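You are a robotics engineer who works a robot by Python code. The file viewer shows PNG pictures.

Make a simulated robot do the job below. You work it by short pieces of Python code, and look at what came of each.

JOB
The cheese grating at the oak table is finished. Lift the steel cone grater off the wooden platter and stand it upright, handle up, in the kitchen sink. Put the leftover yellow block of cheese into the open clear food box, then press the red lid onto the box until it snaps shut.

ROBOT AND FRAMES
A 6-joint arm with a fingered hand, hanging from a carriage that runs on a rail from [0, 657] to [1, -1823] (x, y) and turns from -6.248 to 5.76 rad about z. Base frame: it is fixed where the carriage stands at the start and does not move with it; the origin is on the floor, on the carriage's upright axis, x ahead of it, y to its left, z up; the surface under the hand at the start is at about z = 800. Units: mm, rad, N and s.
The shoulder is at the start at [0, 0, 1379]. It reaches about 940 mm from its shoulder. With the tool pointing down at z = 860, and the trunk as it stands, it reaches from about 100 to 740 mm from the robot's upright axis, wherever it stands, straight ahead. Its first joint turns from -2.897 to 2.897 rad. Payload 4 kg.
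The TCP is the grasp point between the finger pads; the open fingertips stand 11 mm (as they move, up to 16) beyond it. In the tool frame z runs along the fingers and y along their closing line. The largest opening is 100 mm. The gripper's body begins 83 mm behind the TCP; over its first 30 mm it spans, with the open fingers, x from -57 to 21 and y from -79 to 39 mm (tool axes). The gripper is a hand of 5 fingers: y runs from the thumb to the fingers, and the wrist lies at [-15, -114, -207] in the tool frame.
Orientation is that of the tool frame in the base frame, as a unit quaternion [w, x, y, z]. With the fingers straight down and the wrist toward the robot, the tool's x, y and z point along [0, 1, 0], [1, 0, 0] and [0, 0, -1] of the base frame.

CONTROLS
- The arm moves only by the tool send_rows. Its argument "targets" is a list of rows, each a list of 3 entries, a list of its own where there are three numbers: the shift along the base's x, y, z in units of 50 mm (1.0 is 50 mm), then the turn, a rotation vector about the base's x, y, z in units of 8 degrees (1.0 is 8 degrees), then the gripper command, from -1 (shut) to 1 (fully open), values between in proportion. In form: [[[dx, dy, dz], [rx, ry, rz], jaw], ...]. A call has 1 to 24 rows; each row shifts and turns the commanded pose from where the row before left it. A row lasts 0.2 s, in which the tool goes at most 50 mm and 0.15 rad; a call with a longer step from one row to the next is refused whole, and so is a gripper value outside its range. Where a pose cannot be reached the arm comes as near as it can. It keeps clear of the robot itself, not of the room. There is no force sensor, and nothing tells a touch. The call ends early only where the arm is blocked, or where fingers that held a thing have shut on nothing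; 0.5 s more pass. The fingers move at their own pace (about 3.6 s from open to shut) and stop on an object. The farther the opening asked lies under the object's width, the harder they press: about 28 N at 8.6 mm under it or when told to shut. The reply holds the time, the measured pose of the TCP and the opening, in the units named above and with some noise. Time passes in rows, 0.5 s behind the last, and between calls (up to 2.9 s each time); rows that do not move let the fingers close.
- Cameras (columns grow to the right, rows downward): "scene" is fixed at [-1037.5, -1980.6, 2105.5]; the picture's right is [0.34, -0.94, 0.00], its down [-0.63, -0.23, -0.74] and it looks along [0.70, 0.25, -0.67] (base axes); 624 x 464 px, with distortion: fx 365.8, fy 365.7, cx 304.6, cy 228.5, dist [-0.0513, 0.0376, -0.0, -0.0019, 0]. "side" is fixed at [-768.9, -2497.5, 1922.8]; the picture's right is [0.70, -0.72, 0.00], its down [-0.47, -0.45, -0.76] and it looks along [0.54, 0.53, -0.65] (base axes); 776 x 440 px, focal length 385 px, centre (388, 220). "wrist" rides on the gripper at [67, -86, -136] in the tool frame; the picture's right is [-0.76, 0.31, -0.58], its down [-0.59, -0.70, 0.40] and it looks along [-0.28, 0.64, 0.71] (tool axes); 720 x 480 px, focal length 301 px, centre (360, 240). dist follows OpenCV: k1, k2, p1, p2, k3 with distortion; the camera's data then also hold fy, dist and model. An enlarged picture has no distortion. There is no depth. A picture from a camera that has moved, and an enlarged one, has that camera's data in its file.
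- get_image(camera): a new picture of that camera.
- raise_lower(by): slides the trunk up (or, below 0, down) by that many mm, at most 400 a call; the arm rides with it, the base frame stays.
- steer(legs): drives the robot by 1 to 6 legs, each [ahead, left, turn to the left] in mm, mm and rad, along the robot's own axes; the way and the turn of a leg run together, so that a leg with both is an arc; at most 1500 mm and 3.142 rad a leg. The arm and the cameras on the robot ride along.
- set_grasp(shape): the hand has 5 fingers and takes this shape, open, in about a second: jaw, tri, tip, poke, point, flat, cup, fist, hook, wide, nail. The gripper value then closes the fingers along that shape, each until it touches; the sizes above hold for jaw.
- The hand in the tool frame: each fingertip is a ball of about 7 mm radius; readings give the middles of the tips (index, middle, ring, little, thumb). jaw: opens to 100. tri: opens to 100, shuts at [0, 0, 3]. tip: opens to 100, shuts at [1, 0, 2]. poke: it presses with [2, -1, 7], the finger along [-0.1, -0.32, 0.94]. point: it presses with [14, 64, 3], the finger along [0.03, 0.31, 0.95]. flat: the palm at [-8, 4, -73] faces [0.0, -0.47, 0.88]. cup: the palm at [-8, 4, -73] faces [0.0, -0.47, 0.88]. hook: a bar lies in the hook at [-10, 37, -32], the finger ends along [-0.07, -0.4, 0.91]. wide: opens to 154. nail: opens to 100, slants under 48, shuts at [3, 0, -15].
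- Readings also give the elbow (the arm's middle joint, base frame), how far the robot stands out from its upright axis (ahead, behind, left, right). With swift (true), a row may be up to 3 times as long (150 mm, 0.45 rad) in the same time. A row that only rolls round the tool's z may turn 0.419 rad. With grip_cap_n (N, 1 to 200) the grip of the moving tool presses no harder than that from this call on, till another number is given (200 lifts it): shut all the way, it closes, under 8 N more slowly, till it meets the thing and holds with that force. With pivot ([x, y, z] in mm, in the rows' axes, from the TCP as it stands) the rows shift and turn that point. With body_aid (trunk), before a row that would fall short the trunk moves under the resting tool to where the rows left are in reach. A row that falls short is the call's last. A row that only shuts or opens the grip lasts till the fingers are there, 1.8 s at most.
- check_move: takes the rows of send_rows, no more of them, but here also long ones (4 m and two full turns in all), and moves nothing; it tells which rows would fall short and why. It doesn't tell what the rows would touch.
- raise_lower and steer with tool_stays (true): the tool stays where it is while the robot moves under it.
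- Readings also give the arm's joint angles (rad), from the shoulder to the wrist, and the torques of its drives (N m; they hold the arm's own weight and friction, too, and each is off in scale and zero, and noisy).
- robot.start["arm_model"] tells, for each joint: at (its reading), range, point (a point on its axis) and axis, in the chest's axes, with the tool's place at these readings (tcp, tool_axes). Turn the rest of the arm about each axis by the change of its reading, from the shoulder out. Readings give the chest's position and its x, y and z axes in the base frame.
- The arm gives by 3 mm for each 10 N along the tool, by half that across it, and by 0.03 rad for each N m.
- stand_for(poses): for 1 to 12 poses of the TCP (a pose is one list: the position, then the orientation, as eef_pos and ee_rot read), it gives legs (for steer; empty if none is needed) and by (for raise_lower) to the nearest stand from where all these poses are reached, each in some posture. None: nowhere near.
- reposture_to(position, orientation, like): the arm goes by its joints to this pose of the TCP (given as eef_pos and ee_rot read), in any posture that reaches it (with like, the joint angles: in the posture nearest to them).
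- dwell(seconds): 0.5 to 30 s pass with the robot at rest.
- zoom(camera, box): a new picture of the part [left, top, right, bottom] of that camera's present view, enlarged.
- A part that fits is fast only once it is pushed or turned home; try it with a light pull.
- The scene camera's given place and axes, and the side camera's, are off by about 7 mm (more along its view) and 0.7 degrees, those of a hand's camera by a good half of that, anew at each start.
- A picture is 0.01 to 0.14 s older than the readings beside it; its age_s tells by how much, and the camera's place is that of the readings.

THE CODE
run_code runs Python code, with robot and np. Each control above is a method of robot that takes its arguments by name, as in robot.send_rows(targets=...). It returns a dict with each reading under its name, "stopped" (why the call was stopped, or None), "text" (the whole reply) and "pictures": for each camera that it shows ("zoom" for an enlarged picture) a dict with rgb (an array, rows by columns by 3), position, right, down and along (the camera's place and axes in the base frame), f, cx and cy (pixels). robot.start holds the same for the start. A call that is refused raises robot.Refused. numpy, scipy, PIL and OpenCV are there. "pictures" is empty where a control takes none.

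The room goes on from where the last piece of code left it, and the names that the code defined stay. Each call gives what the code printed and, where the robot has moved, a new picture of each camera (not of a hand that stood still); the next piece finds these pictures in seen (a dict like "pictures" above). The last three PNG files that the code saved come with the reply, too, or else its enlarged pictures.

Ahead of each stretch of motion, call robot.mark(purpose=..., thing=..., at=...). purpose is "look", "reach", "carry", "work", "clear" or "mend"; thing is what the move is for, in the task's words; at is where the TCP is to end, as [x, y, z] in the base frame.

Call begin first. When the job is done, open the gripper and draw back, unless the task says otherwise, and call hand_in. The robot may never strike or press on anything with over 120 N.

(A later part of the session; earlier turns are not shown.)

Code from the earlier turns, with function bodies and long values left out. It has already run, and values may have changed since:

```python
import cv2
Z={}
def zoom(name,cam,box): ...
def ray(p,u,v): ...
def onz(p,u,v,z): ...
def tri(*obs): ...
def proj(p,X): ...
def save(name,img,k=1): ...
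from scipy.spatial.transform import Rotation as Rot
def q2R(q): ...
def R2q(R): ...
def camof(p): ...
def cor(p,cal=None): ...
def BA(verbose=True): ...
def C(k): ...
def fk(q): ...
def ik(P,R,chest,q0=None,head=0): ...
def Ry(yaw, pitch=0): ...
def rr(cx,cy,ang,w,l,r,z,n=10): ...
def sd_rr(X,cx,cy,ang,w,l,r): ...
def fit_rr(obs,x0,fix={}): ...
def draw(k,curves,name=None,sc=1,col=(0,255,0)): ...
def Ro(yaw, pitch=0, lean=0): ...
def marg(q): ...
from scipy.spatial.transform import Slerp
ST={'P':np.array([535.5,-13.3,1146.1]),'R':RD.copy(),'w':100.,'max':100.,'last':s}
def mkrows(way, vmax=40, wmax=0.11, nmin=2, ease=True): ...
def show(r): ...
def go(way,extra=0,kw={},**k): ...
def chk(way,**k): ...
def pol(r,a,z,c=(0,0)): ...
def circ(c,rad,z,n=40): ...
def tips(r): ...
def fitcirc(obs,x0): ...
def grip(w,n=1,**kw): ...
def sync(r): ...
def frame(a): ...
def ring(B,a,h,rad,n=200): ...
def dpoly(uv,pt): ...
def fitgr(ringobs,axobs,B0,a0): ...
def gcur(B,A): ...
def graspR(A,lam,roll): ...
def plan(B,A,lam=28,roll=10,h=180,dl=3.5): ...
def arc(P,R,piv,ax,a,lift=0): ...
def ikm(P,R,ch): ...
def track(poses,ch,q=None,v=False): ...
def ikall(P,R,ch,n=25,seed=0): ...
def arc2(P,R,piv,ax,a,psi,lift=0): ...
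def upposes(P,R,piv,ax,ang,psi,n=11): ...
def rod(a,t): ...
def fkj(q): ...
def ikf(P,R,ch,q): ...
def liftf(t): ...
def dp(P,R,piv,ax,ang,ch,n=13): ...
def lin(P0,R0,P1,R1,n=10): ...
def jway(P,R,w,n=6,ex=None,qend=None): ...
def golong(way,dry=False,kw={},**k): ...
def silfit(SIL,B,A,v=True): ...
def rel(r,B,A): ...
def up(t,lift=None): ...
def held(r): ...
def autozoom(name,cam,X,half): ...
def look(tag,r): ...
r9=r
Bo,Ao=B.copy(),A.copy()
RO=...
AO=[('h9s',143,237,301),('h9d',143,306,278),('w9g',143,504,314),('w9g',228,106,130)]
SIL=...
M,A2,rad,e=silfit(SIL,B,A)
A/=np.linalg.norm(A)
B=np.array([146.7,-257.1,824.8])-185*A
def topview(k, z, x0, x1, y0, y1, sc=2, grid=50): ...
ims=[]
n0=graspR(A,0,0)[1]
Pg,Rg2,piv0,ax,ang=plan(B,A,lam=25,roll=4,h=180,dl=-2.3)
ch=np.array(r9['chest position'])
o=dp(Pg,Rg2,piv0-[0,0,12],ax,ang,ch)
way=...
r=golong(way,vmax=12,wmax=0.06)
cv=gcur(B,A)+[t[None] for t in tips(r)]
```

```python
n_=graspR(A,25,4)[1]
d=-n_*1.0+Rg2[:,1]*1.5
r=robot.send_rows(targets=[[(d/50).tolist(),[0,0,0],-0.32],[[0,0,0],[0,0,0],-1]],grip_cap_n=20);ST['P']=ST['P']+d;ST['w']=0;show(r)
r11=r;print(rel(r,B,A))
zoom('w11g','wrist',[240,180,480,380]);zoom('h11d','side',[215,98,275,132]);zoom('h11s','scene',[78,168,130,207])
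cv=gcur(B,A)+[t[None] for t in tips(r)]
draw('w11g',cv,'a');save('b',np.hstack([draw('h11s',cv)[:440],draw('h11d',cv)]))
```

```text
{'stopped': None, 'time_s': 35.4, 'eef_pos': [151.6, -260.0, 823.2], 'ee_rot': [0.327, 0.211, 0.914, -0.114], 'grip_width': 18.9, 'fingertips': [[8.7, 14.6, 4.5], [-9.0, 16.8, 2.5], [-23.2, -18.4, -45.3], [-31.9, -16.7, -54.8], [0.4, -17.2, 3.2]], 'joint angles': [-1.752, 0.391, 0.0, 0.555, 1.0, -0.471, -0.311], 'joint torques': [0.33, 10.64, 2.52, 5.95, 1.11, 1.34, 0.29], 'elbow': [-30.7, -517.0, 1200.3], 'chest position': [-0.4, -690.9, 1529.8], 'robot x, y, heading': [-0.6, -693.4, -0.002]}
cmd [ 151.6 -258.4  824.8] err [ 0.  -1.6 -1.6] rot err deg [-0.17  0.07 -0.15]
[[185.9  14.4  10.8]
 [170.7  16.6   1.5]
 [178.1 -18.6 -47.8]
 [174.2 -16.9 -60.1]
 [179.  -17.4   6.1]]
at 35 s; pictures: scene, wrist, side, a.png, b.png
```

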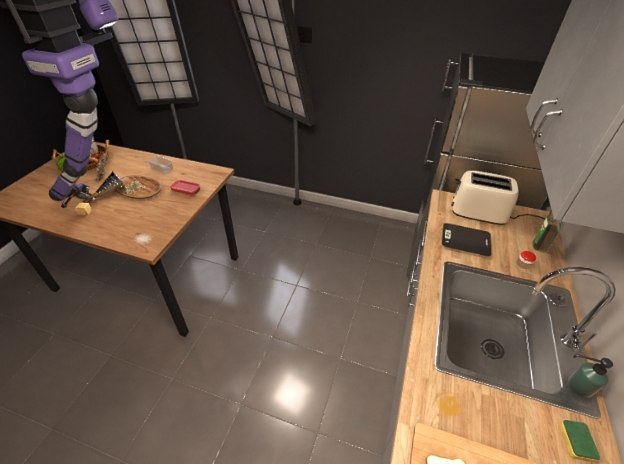

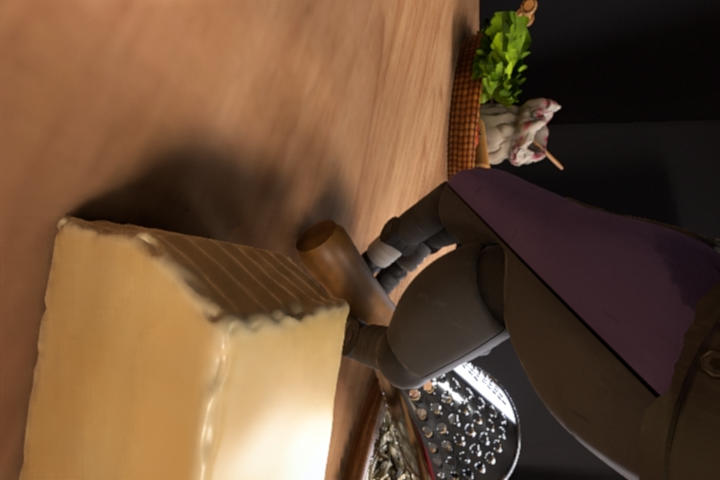

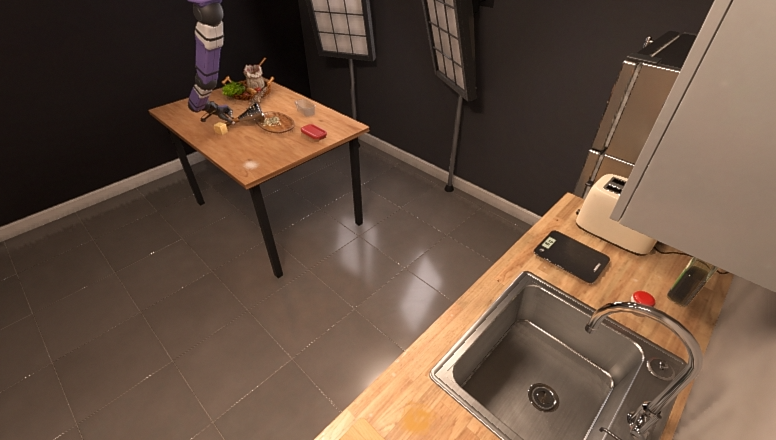

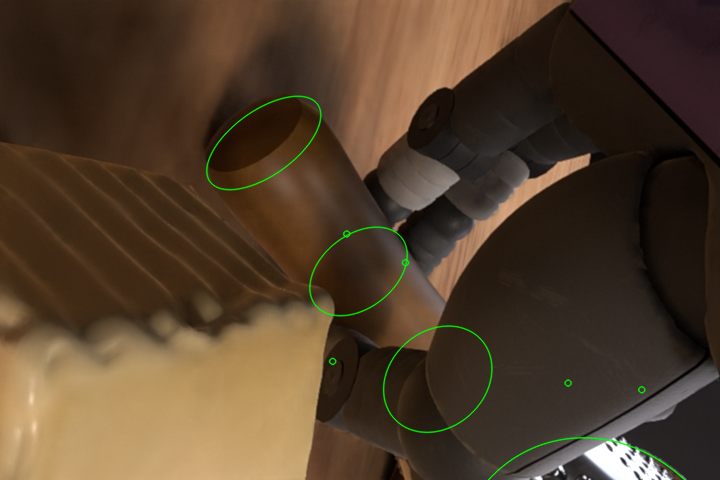

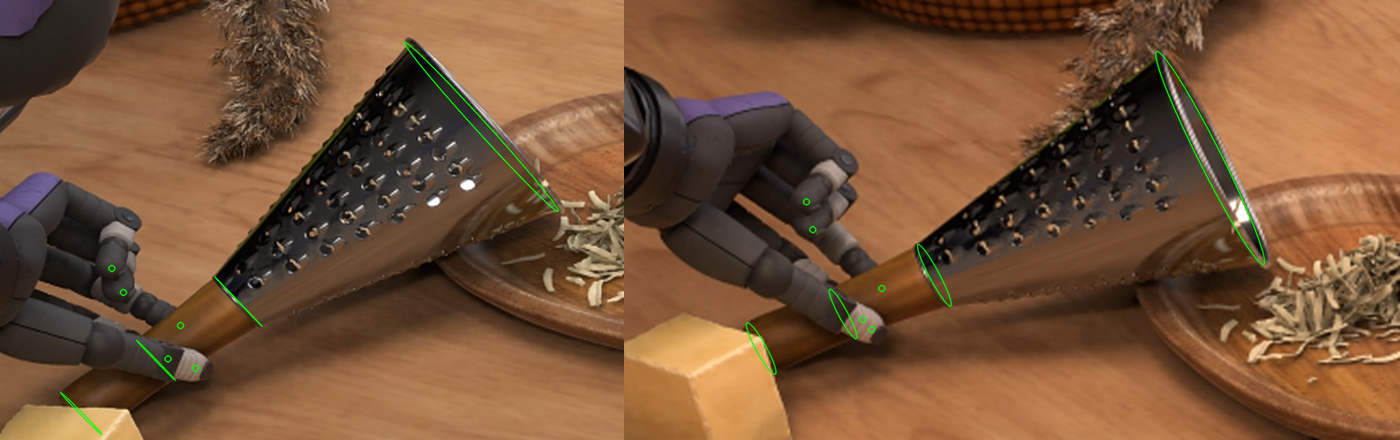

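```python
Rm=q2R(r11['ee_rot']);Pm=np.array([151.1,-259.5,824.0]);Bt=Rm.T@(B-Pm);At=Rm.T@A
Pc,Rc=ST['P'].copy(),ST['R'].copy()
rimp=np.array([266,-316,820.6]);a1=np.radians(12)
robot.mark(purpose='mend',thing='steel cone grater',at=[300,-390,1000])
r=golong([(*arc2(Pc,Rc,rimp,ax,a1*t,0),0) for t in (.33,.66,1)],vmax=8,wmax=0.033)
r12=r;look('u12',r)
zoom('w12g','wrist',[240,180,480,380]);save('c',np.hstack([Z['w11g']['rgb'],Z['w12g']['rgb']]))
```

```text
8 rows; margin,dq,z elbow,j5,wrist [   0.471    0.101 1170.527 1024.569  999.495] [-1.641  0.172  0.     1.105  0.896 -0.681 -0.441]
{'stopped': None, 'time_s': 37.5, 'eef_pos': [154.7, -261.5, 850.0], 'ee_rot': [0.23, 0.214, 0.945, -0.089], 'grip_width': 15.3, 'fingertips': [[8.6, 13.4, 3.3], [-9.1, 16.2, 2.7], [-22.5, -20.6, -55.5], [-31.8, -17.9, -62.2], [0.2, -19.1, 2.7]], 'joint angles': [-1.648, 0.169, 0.0, 1.11, 0.904, -0.682, -0.442], 'joint torques': [-0.2, 8.14, 2.4, 7.19, 0.59, 1.34, 0.22], 'elbow': [-6.7, -589.9, 1168.4], 'chest position': [-0.4, -690.9, 1529.8], 'robot x, y, heading': [-0.6, -693.4, -0.002]}
cmd [ 154.9 -260.1  851.3] err [-0.2 -1.4 -1.3] rot err deg [-0.    0.01 -0.03]
[[186.8  13.4   8.7]
 [171.   16.1   0.7]
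 [179.5 -19.2   4.6]] [ 316.263 -340.778  862.411] [-0.896  0.441 -0.057]
at 38 s; pictures: scene, wrist, side, a.png, b.png, c.png
```

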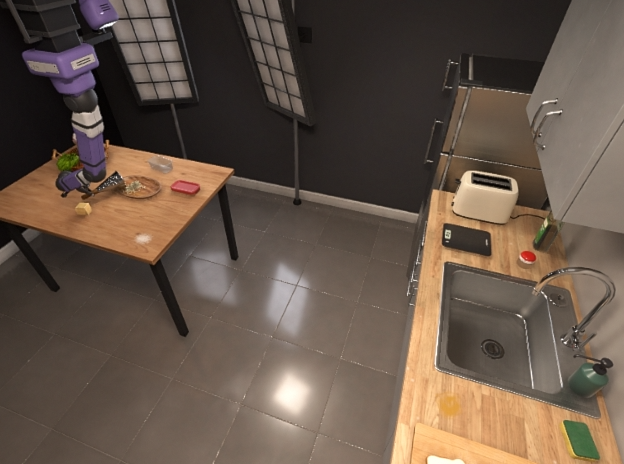

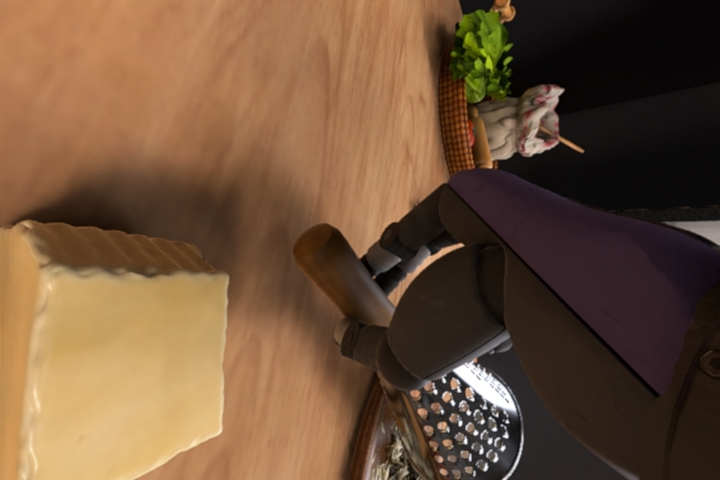

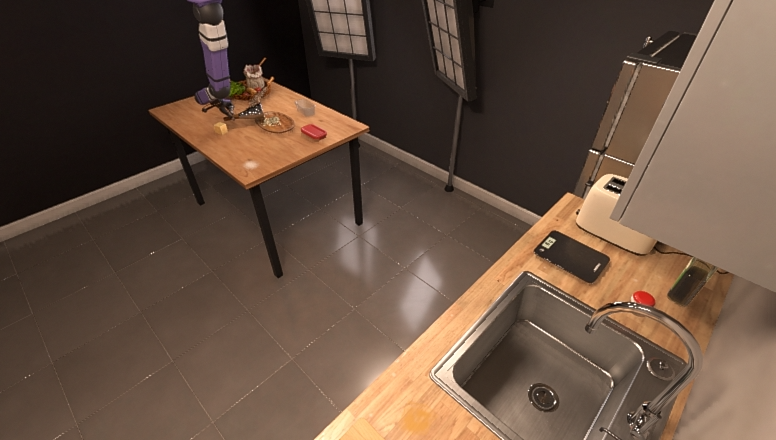

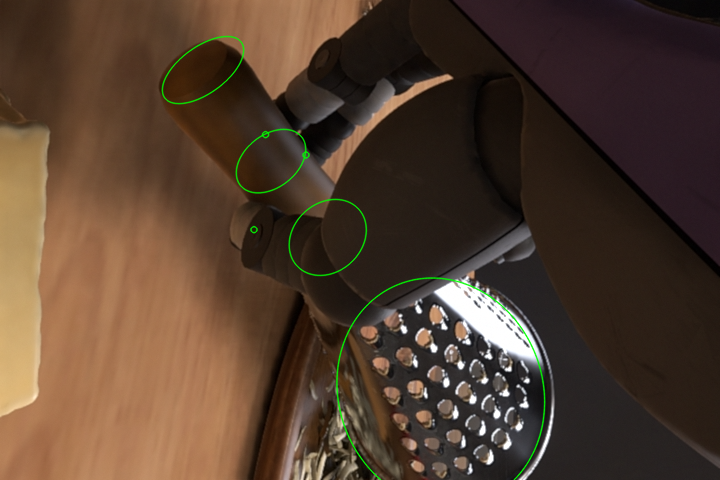

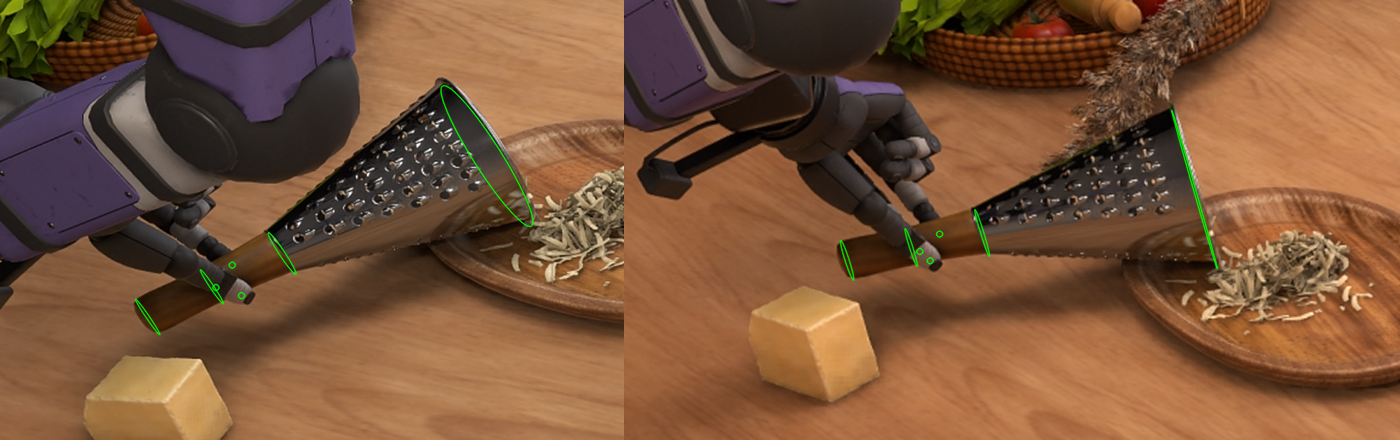

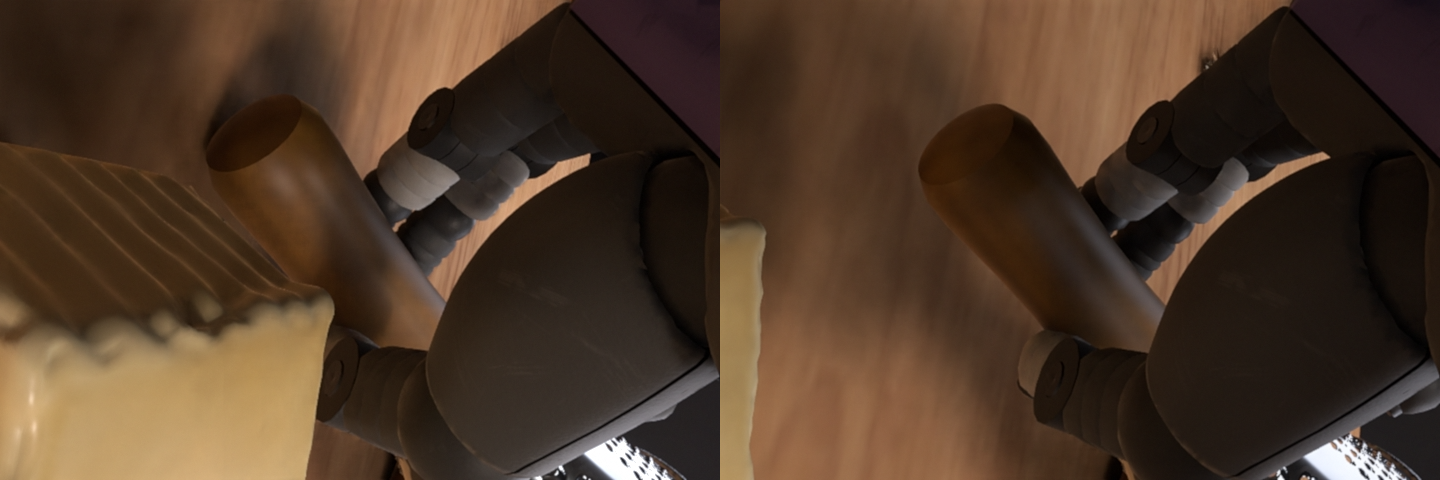

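```python
r=robot.dwell(seconds=2);show(r);r13=r
zoom('w13g','wrist',[240,180,480,380])
a=Z['w12g']['rgb'];b=Z['w13g']['rgb']
def bright(a,g=.6): return (255*(a/255.)**g).astype(np.uint8)
def diffim(a,b): return np.dstack([bright(a)[...,1],bright(b)[...,1],bright(b)[...,1]])
save('c',np.hstack([bright(b),diffim(a,b)]))
```

```text
{'stopped': None, 'time_s': 39.5, 'eef_pos': [154.7, -261.3, 850.0], 'ee_rot': [0.23, 0.214, 0.945, -0.089], 'grip_width': 15.3, 'fingertips': [[8.6, 13.4, 3.3], [-9.1, 16.2, 2.7], [-22.5, -20.6, -55.5], [-31.8, -17.9, -62.2], [0.2, -19.1, 2.7]], 'joint angles': [-1.648, 0.169, 0.0, 1.108, 0.904, -0.682, -0.442], 'joint torques': [-0.35, 8.19, 2.63, 7.45, 0.56, 1.26, 0.17], 'elbow': [-6.7, -589.9, 1168.4], 'chest position': [-0.4, -690.9, 1529.8], 'robot x, y, heading': [-0.6, -693.3, -0.002]}
cmd [ 154.9 -260.1  851.3] err [-0.2 -1.2 -1.3] rot err deg [-0.    0.01 -0.03]
at 40 s; pictures: scene, wrist, side, c.png
```

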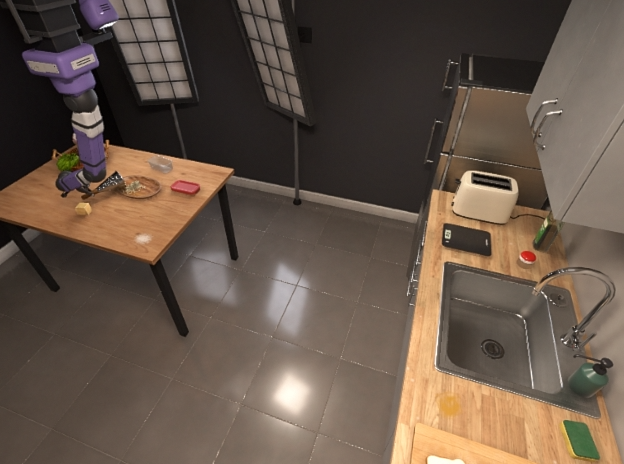

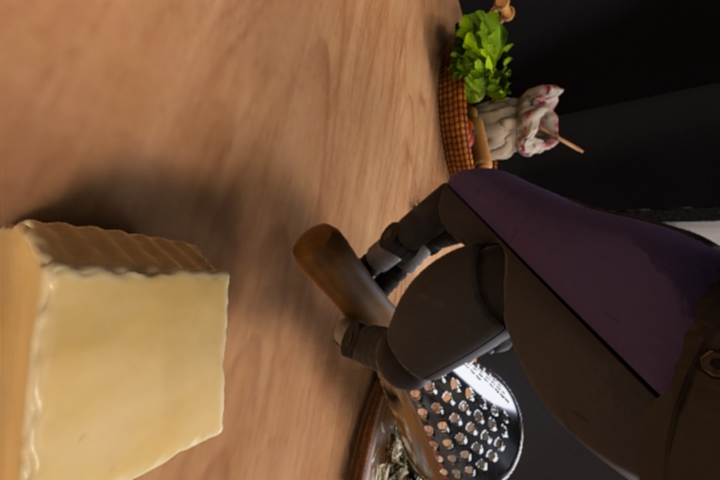

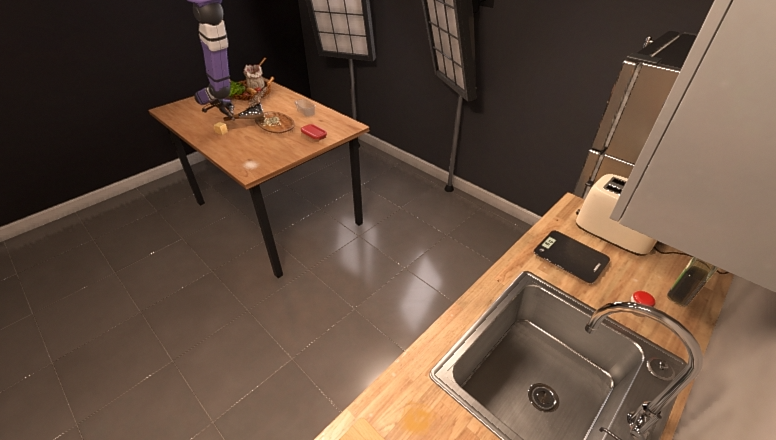

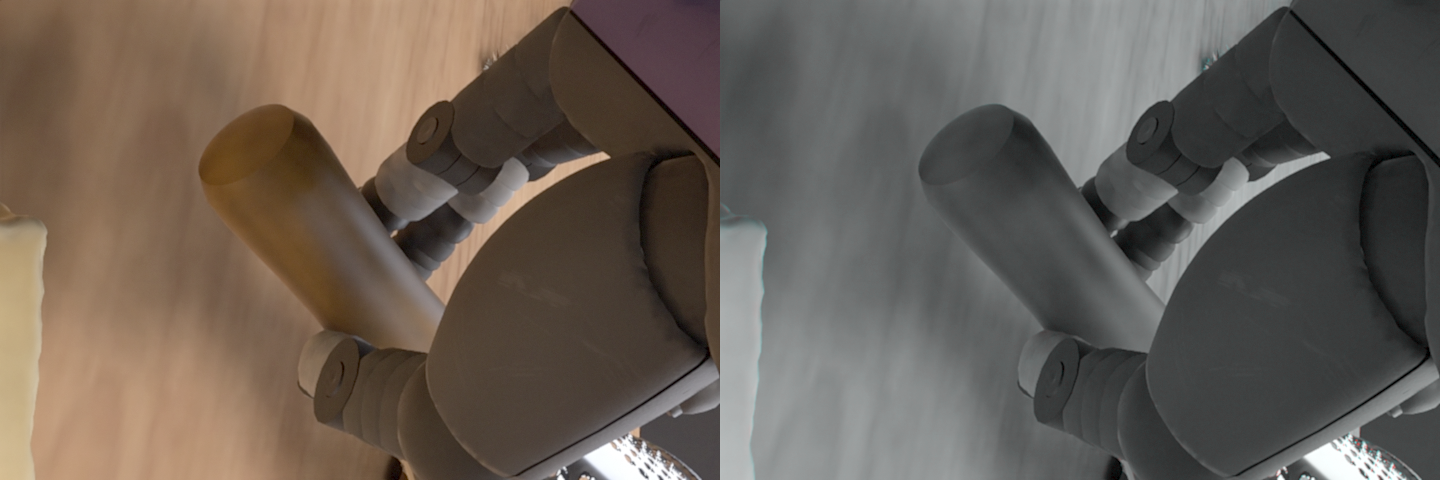

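```python
b,a=held(r13);piv=b+graspR(a,0,0)[1]*54.5-a*1.0
ax=np.cross(a,[0,0,1.]);ax/=np.linalg.norm(ax);ang=np.arccos(a[2]);Pc,Rc=ST['P'].copy(),ST['R'].copy()
print(piv,np.degrees(ang))
def liftf(t): return 0.8*min(1,5*t)+14*np.clip((t-.85)/.15,0,1)**1.5
o=dp(Pc,Rc,piv,ax,ang,ch);print(o[0],o[2],min(map(marg,o[3])))
def up(t,lift=None): return (*arc2(Pc,Rc,piv,ax,ang*t,-92*np.interp(t,[0,.1,.7,1],[0,.09,.86,1]),liftf(t) if lift is None else lift),0)
robot.mark(purpose='mend',thing='steel cone grater',at=up(1)[0].round(0).tolist())
r=golong([up(t) for t in np.linspace(0,.5,8)[1:]],vmax=22,wmax=0.075)
r14=r;look('u14',r)
zoom('w14g','wrist',[240,180,480,380]);save('c',np.hstack([bright(Z['w14g']['rgb']),diffim(Z['w13g']['rgb'],Z['w14g']['rgb'])]))
```

```text
[ 319.957 -342.395  808.058] 93.27992386485936
1.0180468409576846 [0, -10, -20, -30, -40, -50, -60, -70, -75, -80, -85, -90, -90] 0.570145297736547
19 rows; margin,dq,z elbow,j5,wrist [   0.57     0.066 1167.816 1062.24  1048.067] [-1.108  0.143  0.     1.553  0.586 -1.015  0.425]
{'stopped': None, 'time_s': 43.8, 'eef_pos': [305.5, -247.9, 972.1], 'ee_rot': [-0.142, 0.63, 0.759, 0.081], 'grip_width': 14.5, 'fingertips': [[9.0, 11.7, 2.3], [-9.1, 16.2, 2.7], [-22.9, -18.6, -55.6], [-31.8, -17.9, -62.2], [-1.1, -19.3, 2.2]], 'joint angles': [-1.108, 0.138, 0.0, 1.56, 0.579, -1.019, 0.429], 'joint torques': [0.62, 7.59, 2.5, 7.53, 0.29, 1.15, 0.09], 'elbow': [40.5, -612.4, 1165.4], 'chest position': [-0.5, -690.8, 1529.8], 'robot x, y, heading': [-0.6, -693.3, -0.002]}
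cmd [ 307.2 -248.   972.7] err [-1.7  0.1 -0.6] rot err deg [0.1  0.27 0.14]
[[187.5  11.7   8. ]
 [171.   16.1   0.7]
 [178.5 -19.4   3.6]] [ 324.637 -378.828  849.49 ] [-0.104  0.718  0.688]
at 44 s; pictures: scene, wrist, side, a.png, b.png, c.png
```

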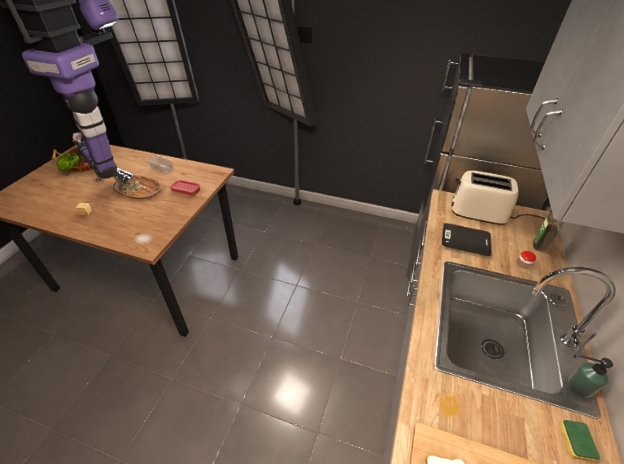

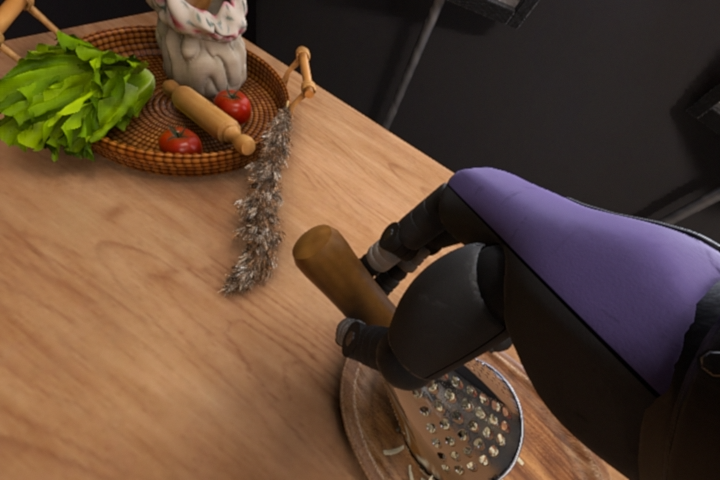

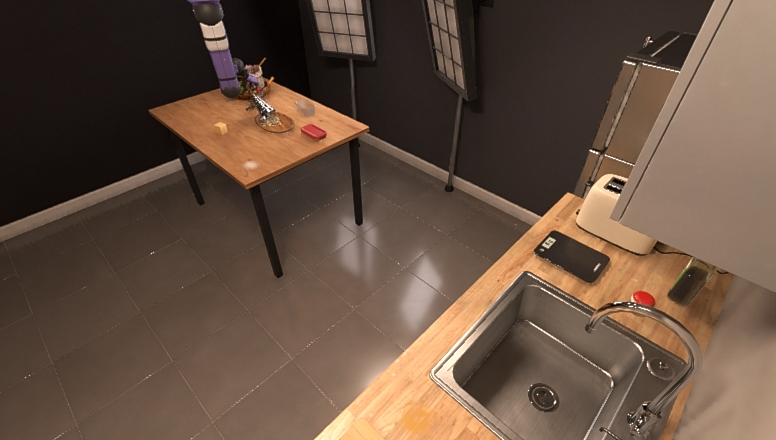

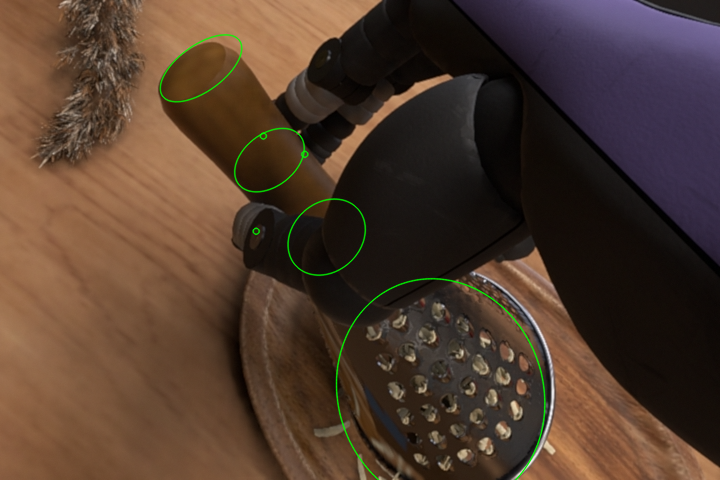

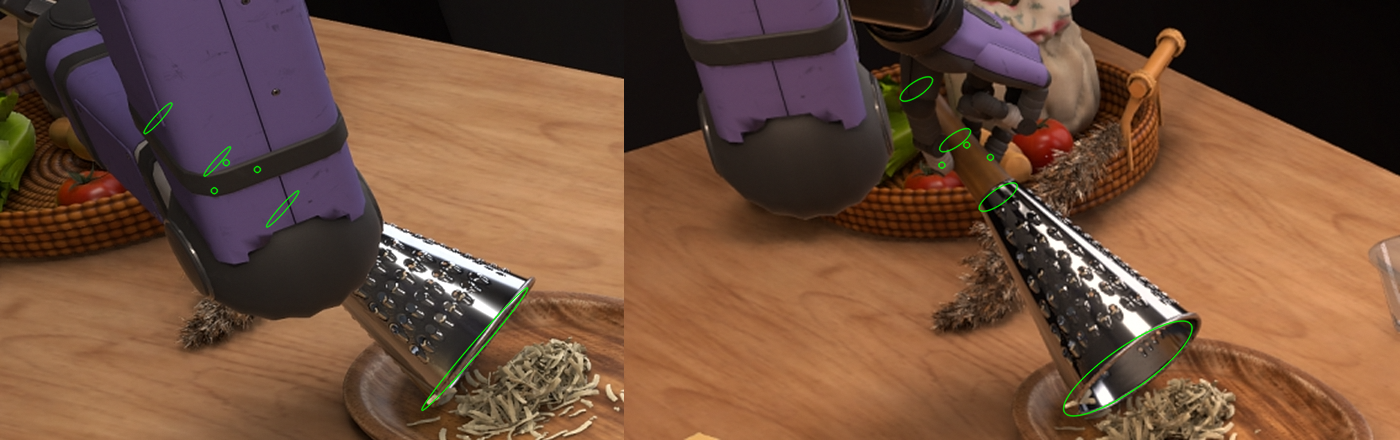

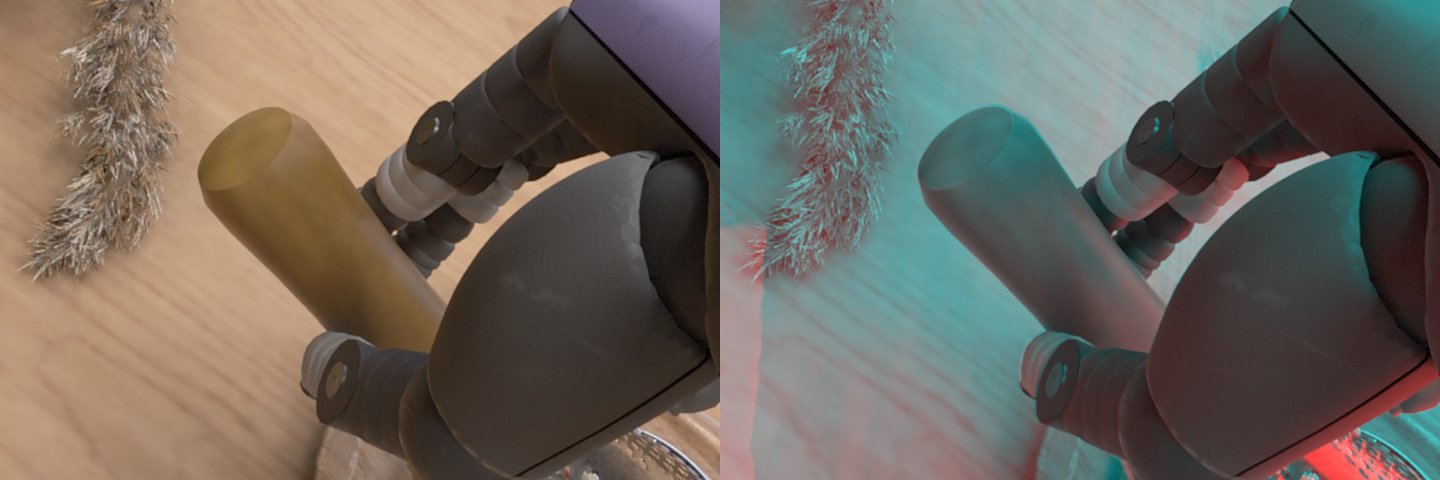

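```python
def up2(t):
    k=np.clip((t-.72)/.28,0,1)
    psi=np.interp(t,[.5,.75,1],[-92*(.09+.77*4/6),-74,-82])
    P,R=arc2(Pc,Rc,piv,ax,ang*t,psi,0.8+1.5*min(1,(t-.5)*5)+10*k**1.2)
    return P+np.array([26,0,0])*k**2,R,0
robot.mark(purpose='mend',thing='steel cone grater',at=up2(1)[0].round(0).tolist())
r=golong([up2(t) for t in np.linspace(.5,1,9)[1:]],vmax=20,wmax=0.07)
r15=r;look('u15',r)
zoom('w15g','wrist',[240,180,480,380]);save('c',np.hstack([bright(Z['w15g']['rgb']),diffim(Z['w14g']['rgb'],Z['w15g']['rgb'])]))
```

```text
16 rows; margin,dq,z elbow,j5,wrist [   0.733    0.094 1156.823 1089.519 1076.105] [-0.693 -0.361  0.     1.759  0.061 -0.173  1.309]
{'stopped': None, 'time_s': 48.1, 'eef_pos': [330.3, -394.1, 1001.4], 'ee_rot': [-0.333, 0.666, 0.517, 0.422], 'grip_width': 14.5, 'fingertips': [[9.0, 11.7, 2.3], [-9.1, 16.2, 2.7], [-22.9, -18.6, -55.6], [-31.8, -17.9, -62.2], [-0.1, -19.1, 2.9]], 'joint angles': [-0.686, -0.367, 0.0, 1.765, 0.049, -0.176, 1.312], 'joint torques': [-0.35, 0.83, 2.61, 8.87, 0.22, 2.34, 0.12], 'elbow': [-76.1, -750.5, 1169.3], 'chest position': [-0.5, -690.8, 1529.8], 'robot x, y, heading': [-0.6, -693.3, -0.002]}
cmd [ 330.1 -393.7 1002.1] err [ 0.2 -0.4 -0.7] rot err deg [0.14 0.31 0.1 ]
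[[187.5  11.7   8. ]
 [171.   16.1   0.7]
 [179.1 -19.2   4.7]] [ 328.915 -395.763  821.02 ] [ 0.005 -0.002  1.   ]
at 52 s; pictures: scene, wrist, side, a.png, b.png, c.png
```

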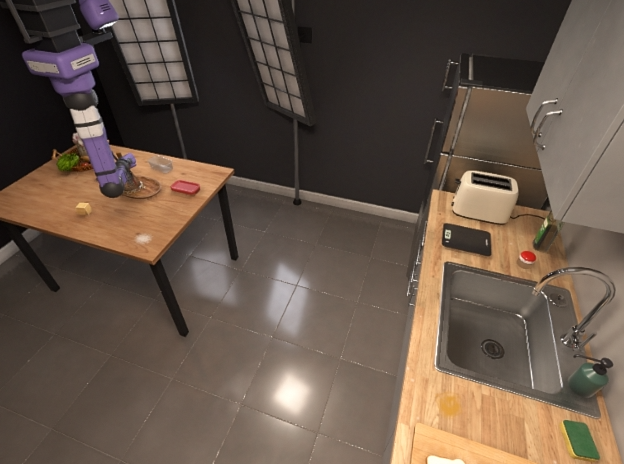

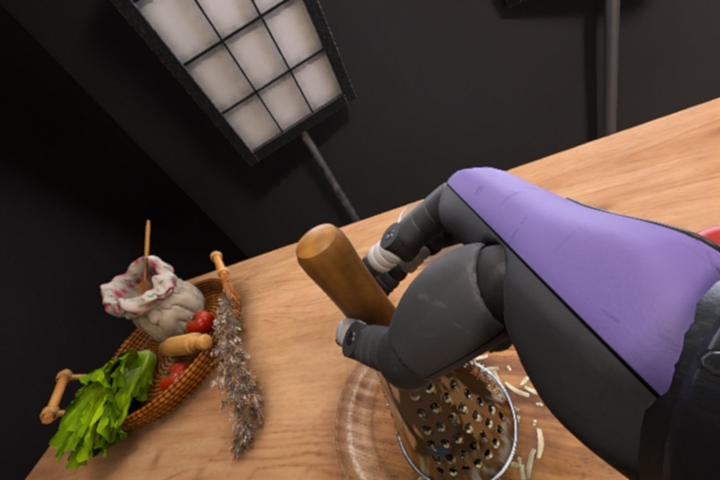

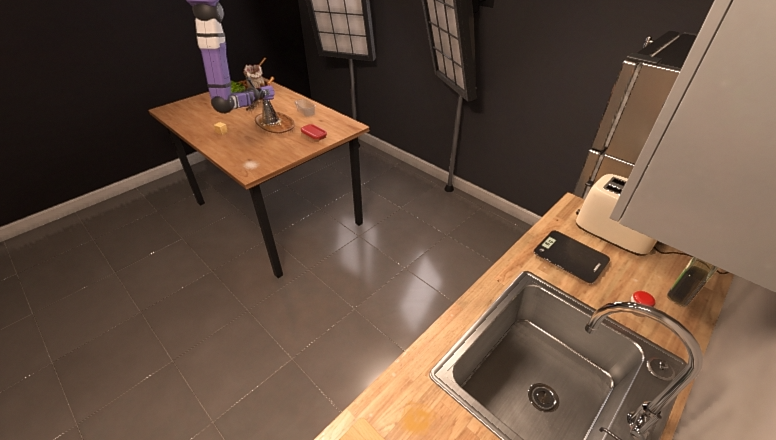

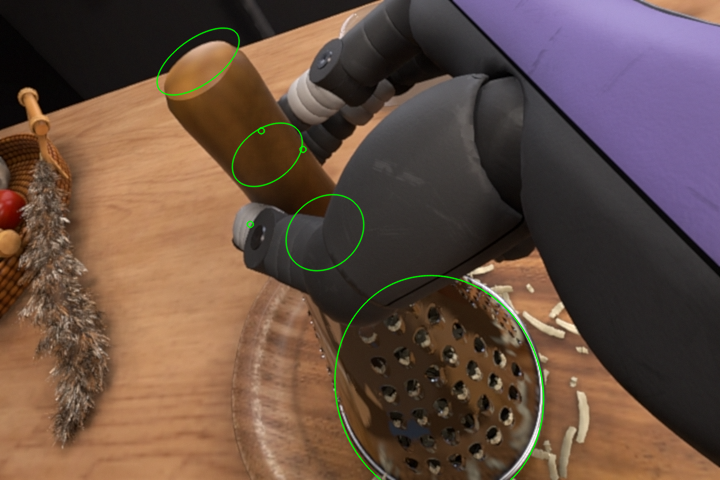

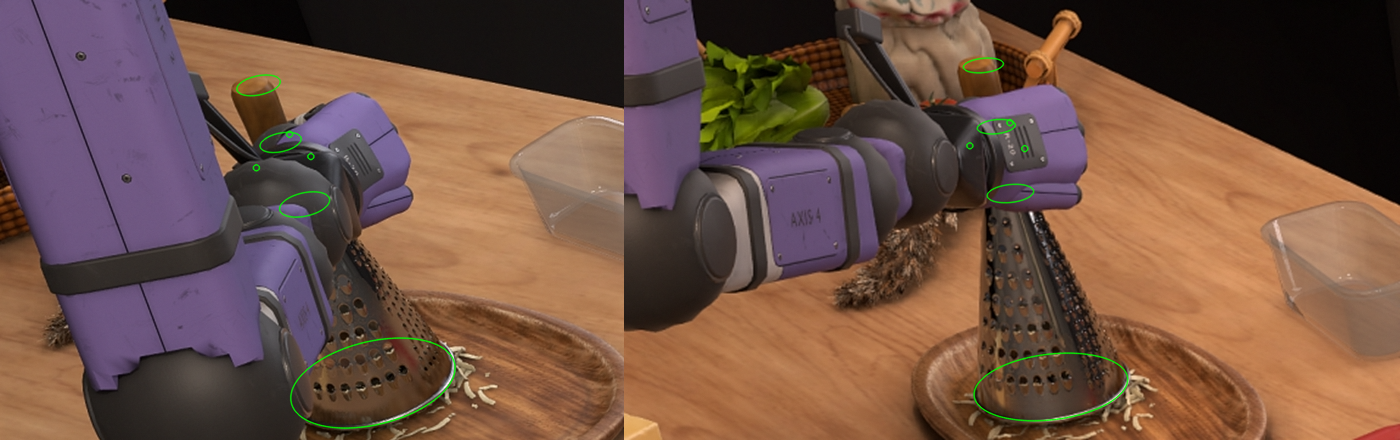

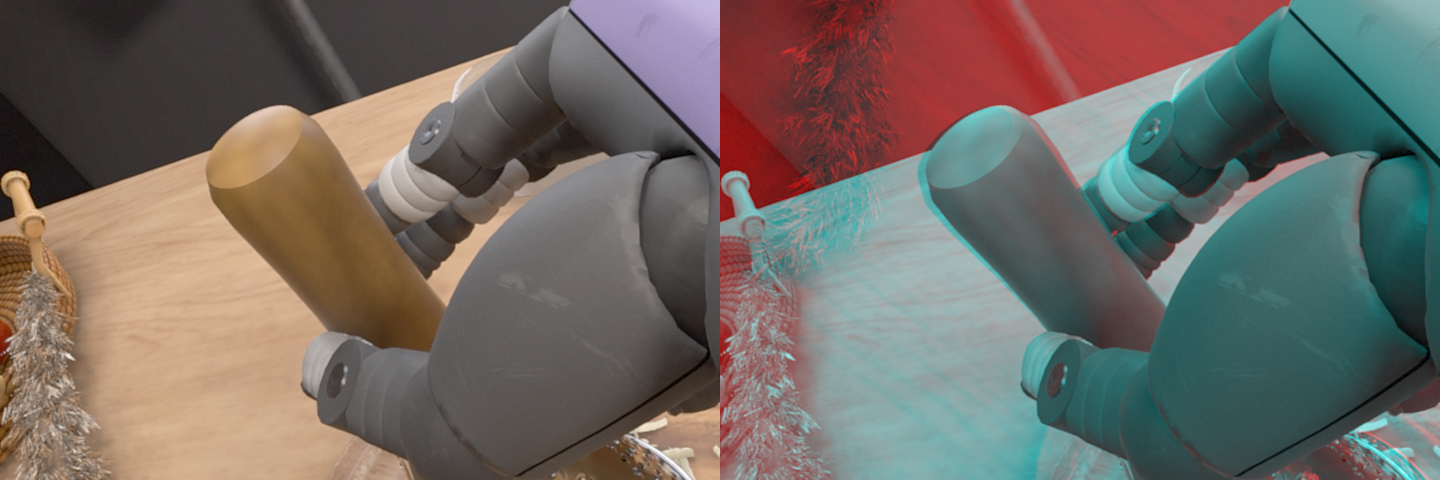

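```python
c0=(-0.5,-690.8);Ru=ST['R'].copy();Pu=ST['P'].copy()
Rz=lambda d:Rot.from_euler('z',d,degrees=True).as_matrix()
print(np.degrees(np.arctan2(Ru[1,2],Ru[0,2])),np.degrees(np.arctan2(Pu[1]-c0[1],Pu[0]-c0[0])))
robot.mark(purpose='carry',thing='steel cone grater',at=[60,-2395,922])
r=golong([(Pu+[0,0,40],Ru,0),(pol(452,35,1095,c0),Rz(-7)@Ru,0),(pol(470,18,1130,c0),Rz(-25)@Ru,0)],vmax=22,wmax=0.06)
r16=r;look('u16',r)
zoom('w16g','wrist',[240,180,480,380]);save('c',np.hstack([bright(Z['w16g']['rgb']),diffim(Z['w15g']['rgb'],Z['w16g']['rgb'])]))
```

```text
75.83949908252299 41.93924610348332
14 rows; margin,dq,z elbow,j5,wrist [   0.437    0.063 1165.849 1089.519 1076.105] [-0.323 -0.321  0.     2.123  0.146 -0.574  1.263]
{'stopped': None, 'time_s': 56.2, 'eef_pos': [446.6, -546.2, 1128.8], 'ee_rot': [-0.231, 0.763, 0.361, 0.484], 'grip_width': 14.6, 'fingertips': [[8.2, 12.2, 3.1], [-9.1, 16.2, 2.7], [-22.9, -18.6, -55.6], [-31.8, -17.9, -62.2], [-1.0, -19.0, 3.9]], 'joint angles': [-0.323, -0.325, 0.0, 2.128, 0.145, -0.578, 1.262], 'joint torques': [-0.61, 2.51, 2.35, 8.98, 0.3, 2.38, 0.13], 'elbow': [-74.7, -717.0, 1166.2], 'chest position': [-0.5, -690.9, 1529.8], 'robot x, y, heading': [-0.6, -693.3, -0.002]}
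cmd [ 446.5 -545.6 1130. ] err [ 0.1 -0.6 -1.2] rot err deg [-0.03  0.15 -0.05]
[[186.5  12.2   8.4]
 [171.   16.1   0.7]
 [177.9 -19.1   5.2]] [ 444.858 -548.033  948.424] [0.002 0.001 1.   ]
at 57 s; pictures: scene, wrist, side, a.png, b.png, c.png
```

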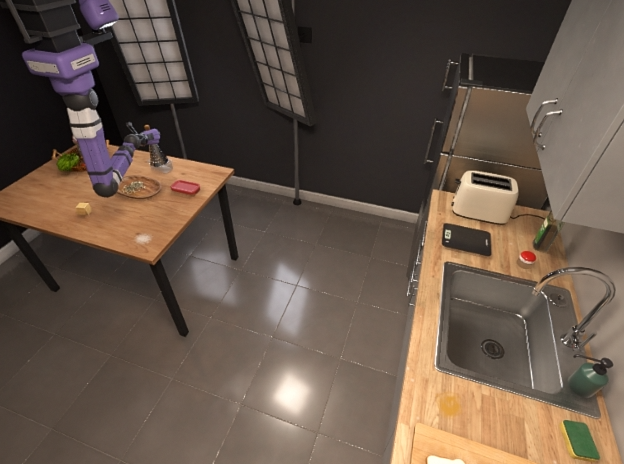

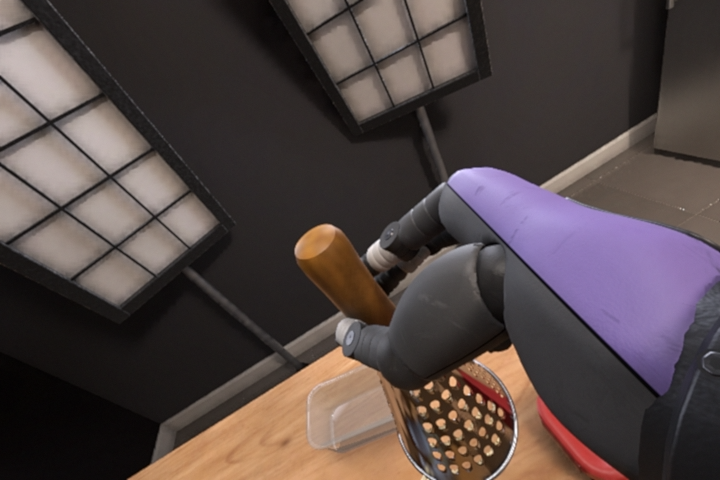

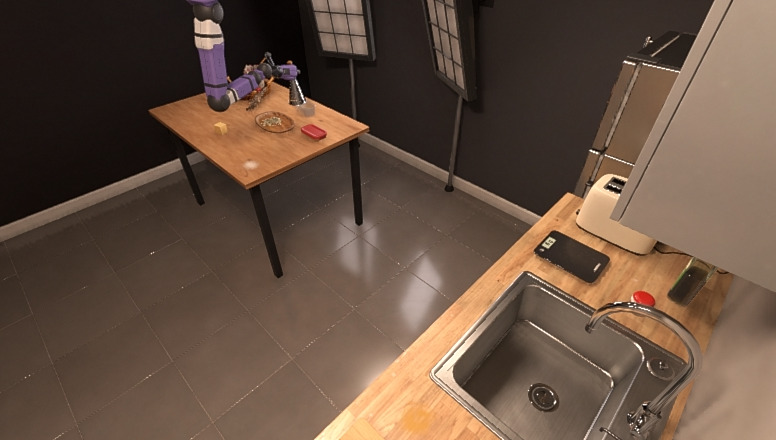

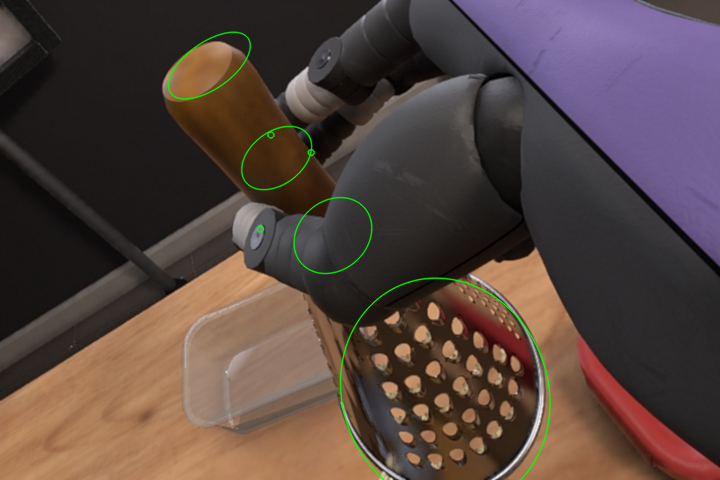

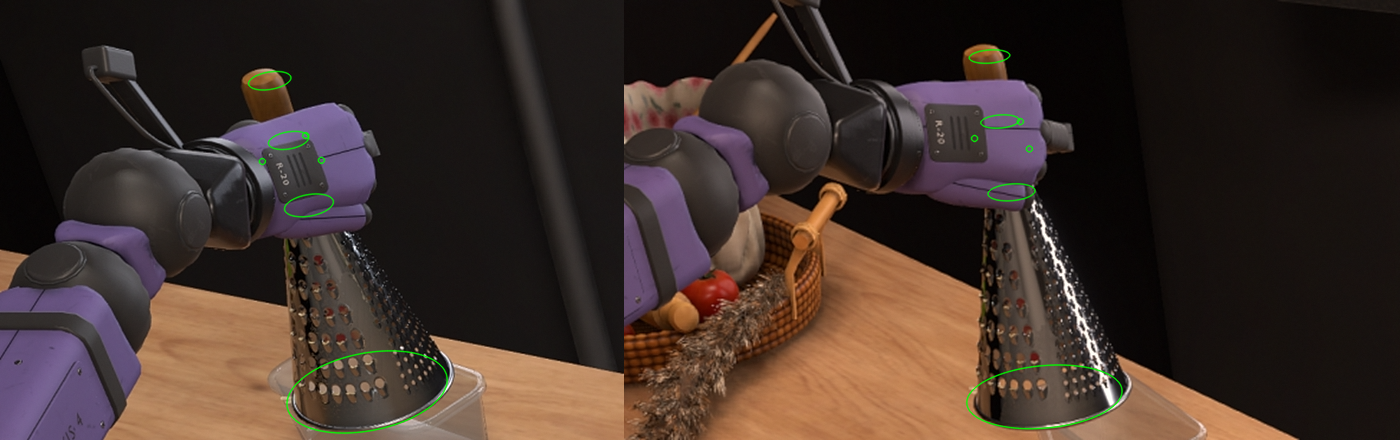

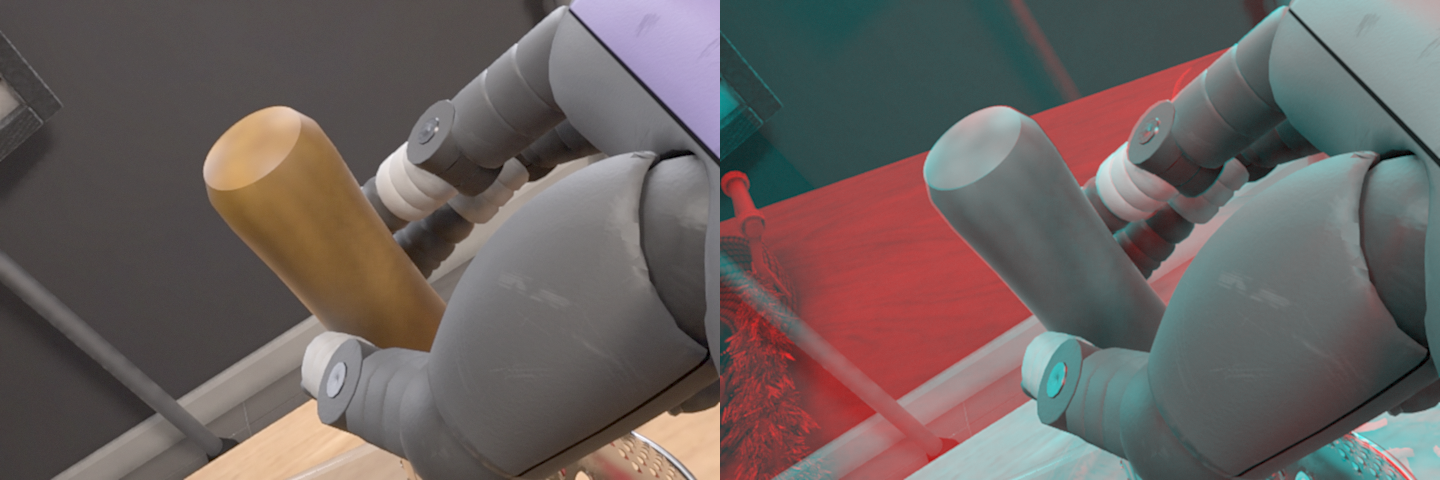

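```python
Z['W16']=seen['wrist']
robot.mark(purpose='carry',thing='steel cone grater',at=[60,-2390,922])
way=[(pol(470+(582-470)*t**1.6,18+(-84.2-18)*t,1130+12*t,c0),Rz(-25-111*t)@Ru,0) for t in np.linspace(0,1,9)[1:]]
rows,_,_=mkrows(way,vmax=42,wmax=0.1);print(len(rows))
r=golong(way,vmax=42,wmax=0.1)
zoom('w17g','wrist',[240,180,480,380]);save('c',np.hstack([bright(Z['w17g']['rgb']),diffim(Z['w16g']['rgb'],Z['w17g']['rgb'])]))
r17=r
if r['stopped'] is None and abs(r['grip_width']-14.5)<1.5:
    r=robot.steer(legs=[[0,-1120,0]]);ST['P']=ST['P']+np.array(r['chest position'])-np.array(r17['chest position']);show(r);r18=r
    look('u18',r)
    zoom('w18g','wrist',[240,180,480,380]);save('c',np.hstack([bright(Z['w18g']['rgb']),diffim(Z['w16g']['rgb'],Z['w18g']['rgb'])]))
```

```text
24
24 rows; margin,dq,z elbow,j5,wrist [   0.443    0.075 1156.788 1186.402 1204.042] [ 1.289  0.015  0.     1.853  0.528 -0.607  1.141]
{'stopped': None, 'time_s': 61.9, 'eef_pos': [58.8, -1268.8, 1141.4], 'ee_rot': [0.269, 0.73, -0.423, 0.465], 'grip_width': 14.6, 'fingertips': [[8.2, 12.2, 3.1], [-9.1, 16.2, 2.7], [-22.9, -18.6, -55.6], [-31.8, -17.9, -62.2], [0.1, -18.5, 3.6]], 'joint angles': [1.288, 0.014, 0.0, 1.852, 0.525, -0.606, 1.145], 'joint torques': [-0.13, 7.85, 2.64, 8.99, 0.06, 2.46, 0.02], 'elbow': [11.8, -730.7, 1157.2], 'chest position': [-0.4, -690.7, 1529.8], 'robot x, y, heading': [-0.6, -693.3, -0.002]}
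cmd [   58.3 -1269.8  1142. ] err [ 0.5  1.  -0.6] rot err deg [-0.01  0.04  0.04]
{'stopped': None, 'time_s': 68.0, 'eef_pos': [55.6, -2395.5, 1140.4], 'ee_rot': [0.272, 0.727, -0.426, 0.464], 'grip_width': 14.6, 'fingertips': [[8.2, 12.2, 3.1], [-9.1, 16.2, 2.7], [-22.9, -18.6, -55.6], [-31.8, -17.9, -62.2], [-0.9, -18.5, 1.9]], 'joint angles': [1.29, 0.014, 0.0, 1.852, 0.525, -0.606, 1.145], 'joint torques': [-0.11, 6.83, 1.94, 9.13, 0.06, 2.18, 0.11], 'elbow': [12.4, -1856.6, 1157.4], 'chest position': [2.0, -1814.7, 1528.3], 'robot x, y, heading': [5.9, -1812.0, -0.007]}
cmd [   60.7 -2393.8  1140.5] err [-5.1 -1.7 -0.1] rot err deg [-0.15  0.01 -0.55]
[[186.5  12.2   8.4]
 [171.   16.1   0.7]
 [178.8 -18.6   3.4]] [   54.397 -2394.152   960.016] [0.001 0.003 1.   ]
at 68 s; pictures: scene, wrist, side, a.png, b.png, c.png
```

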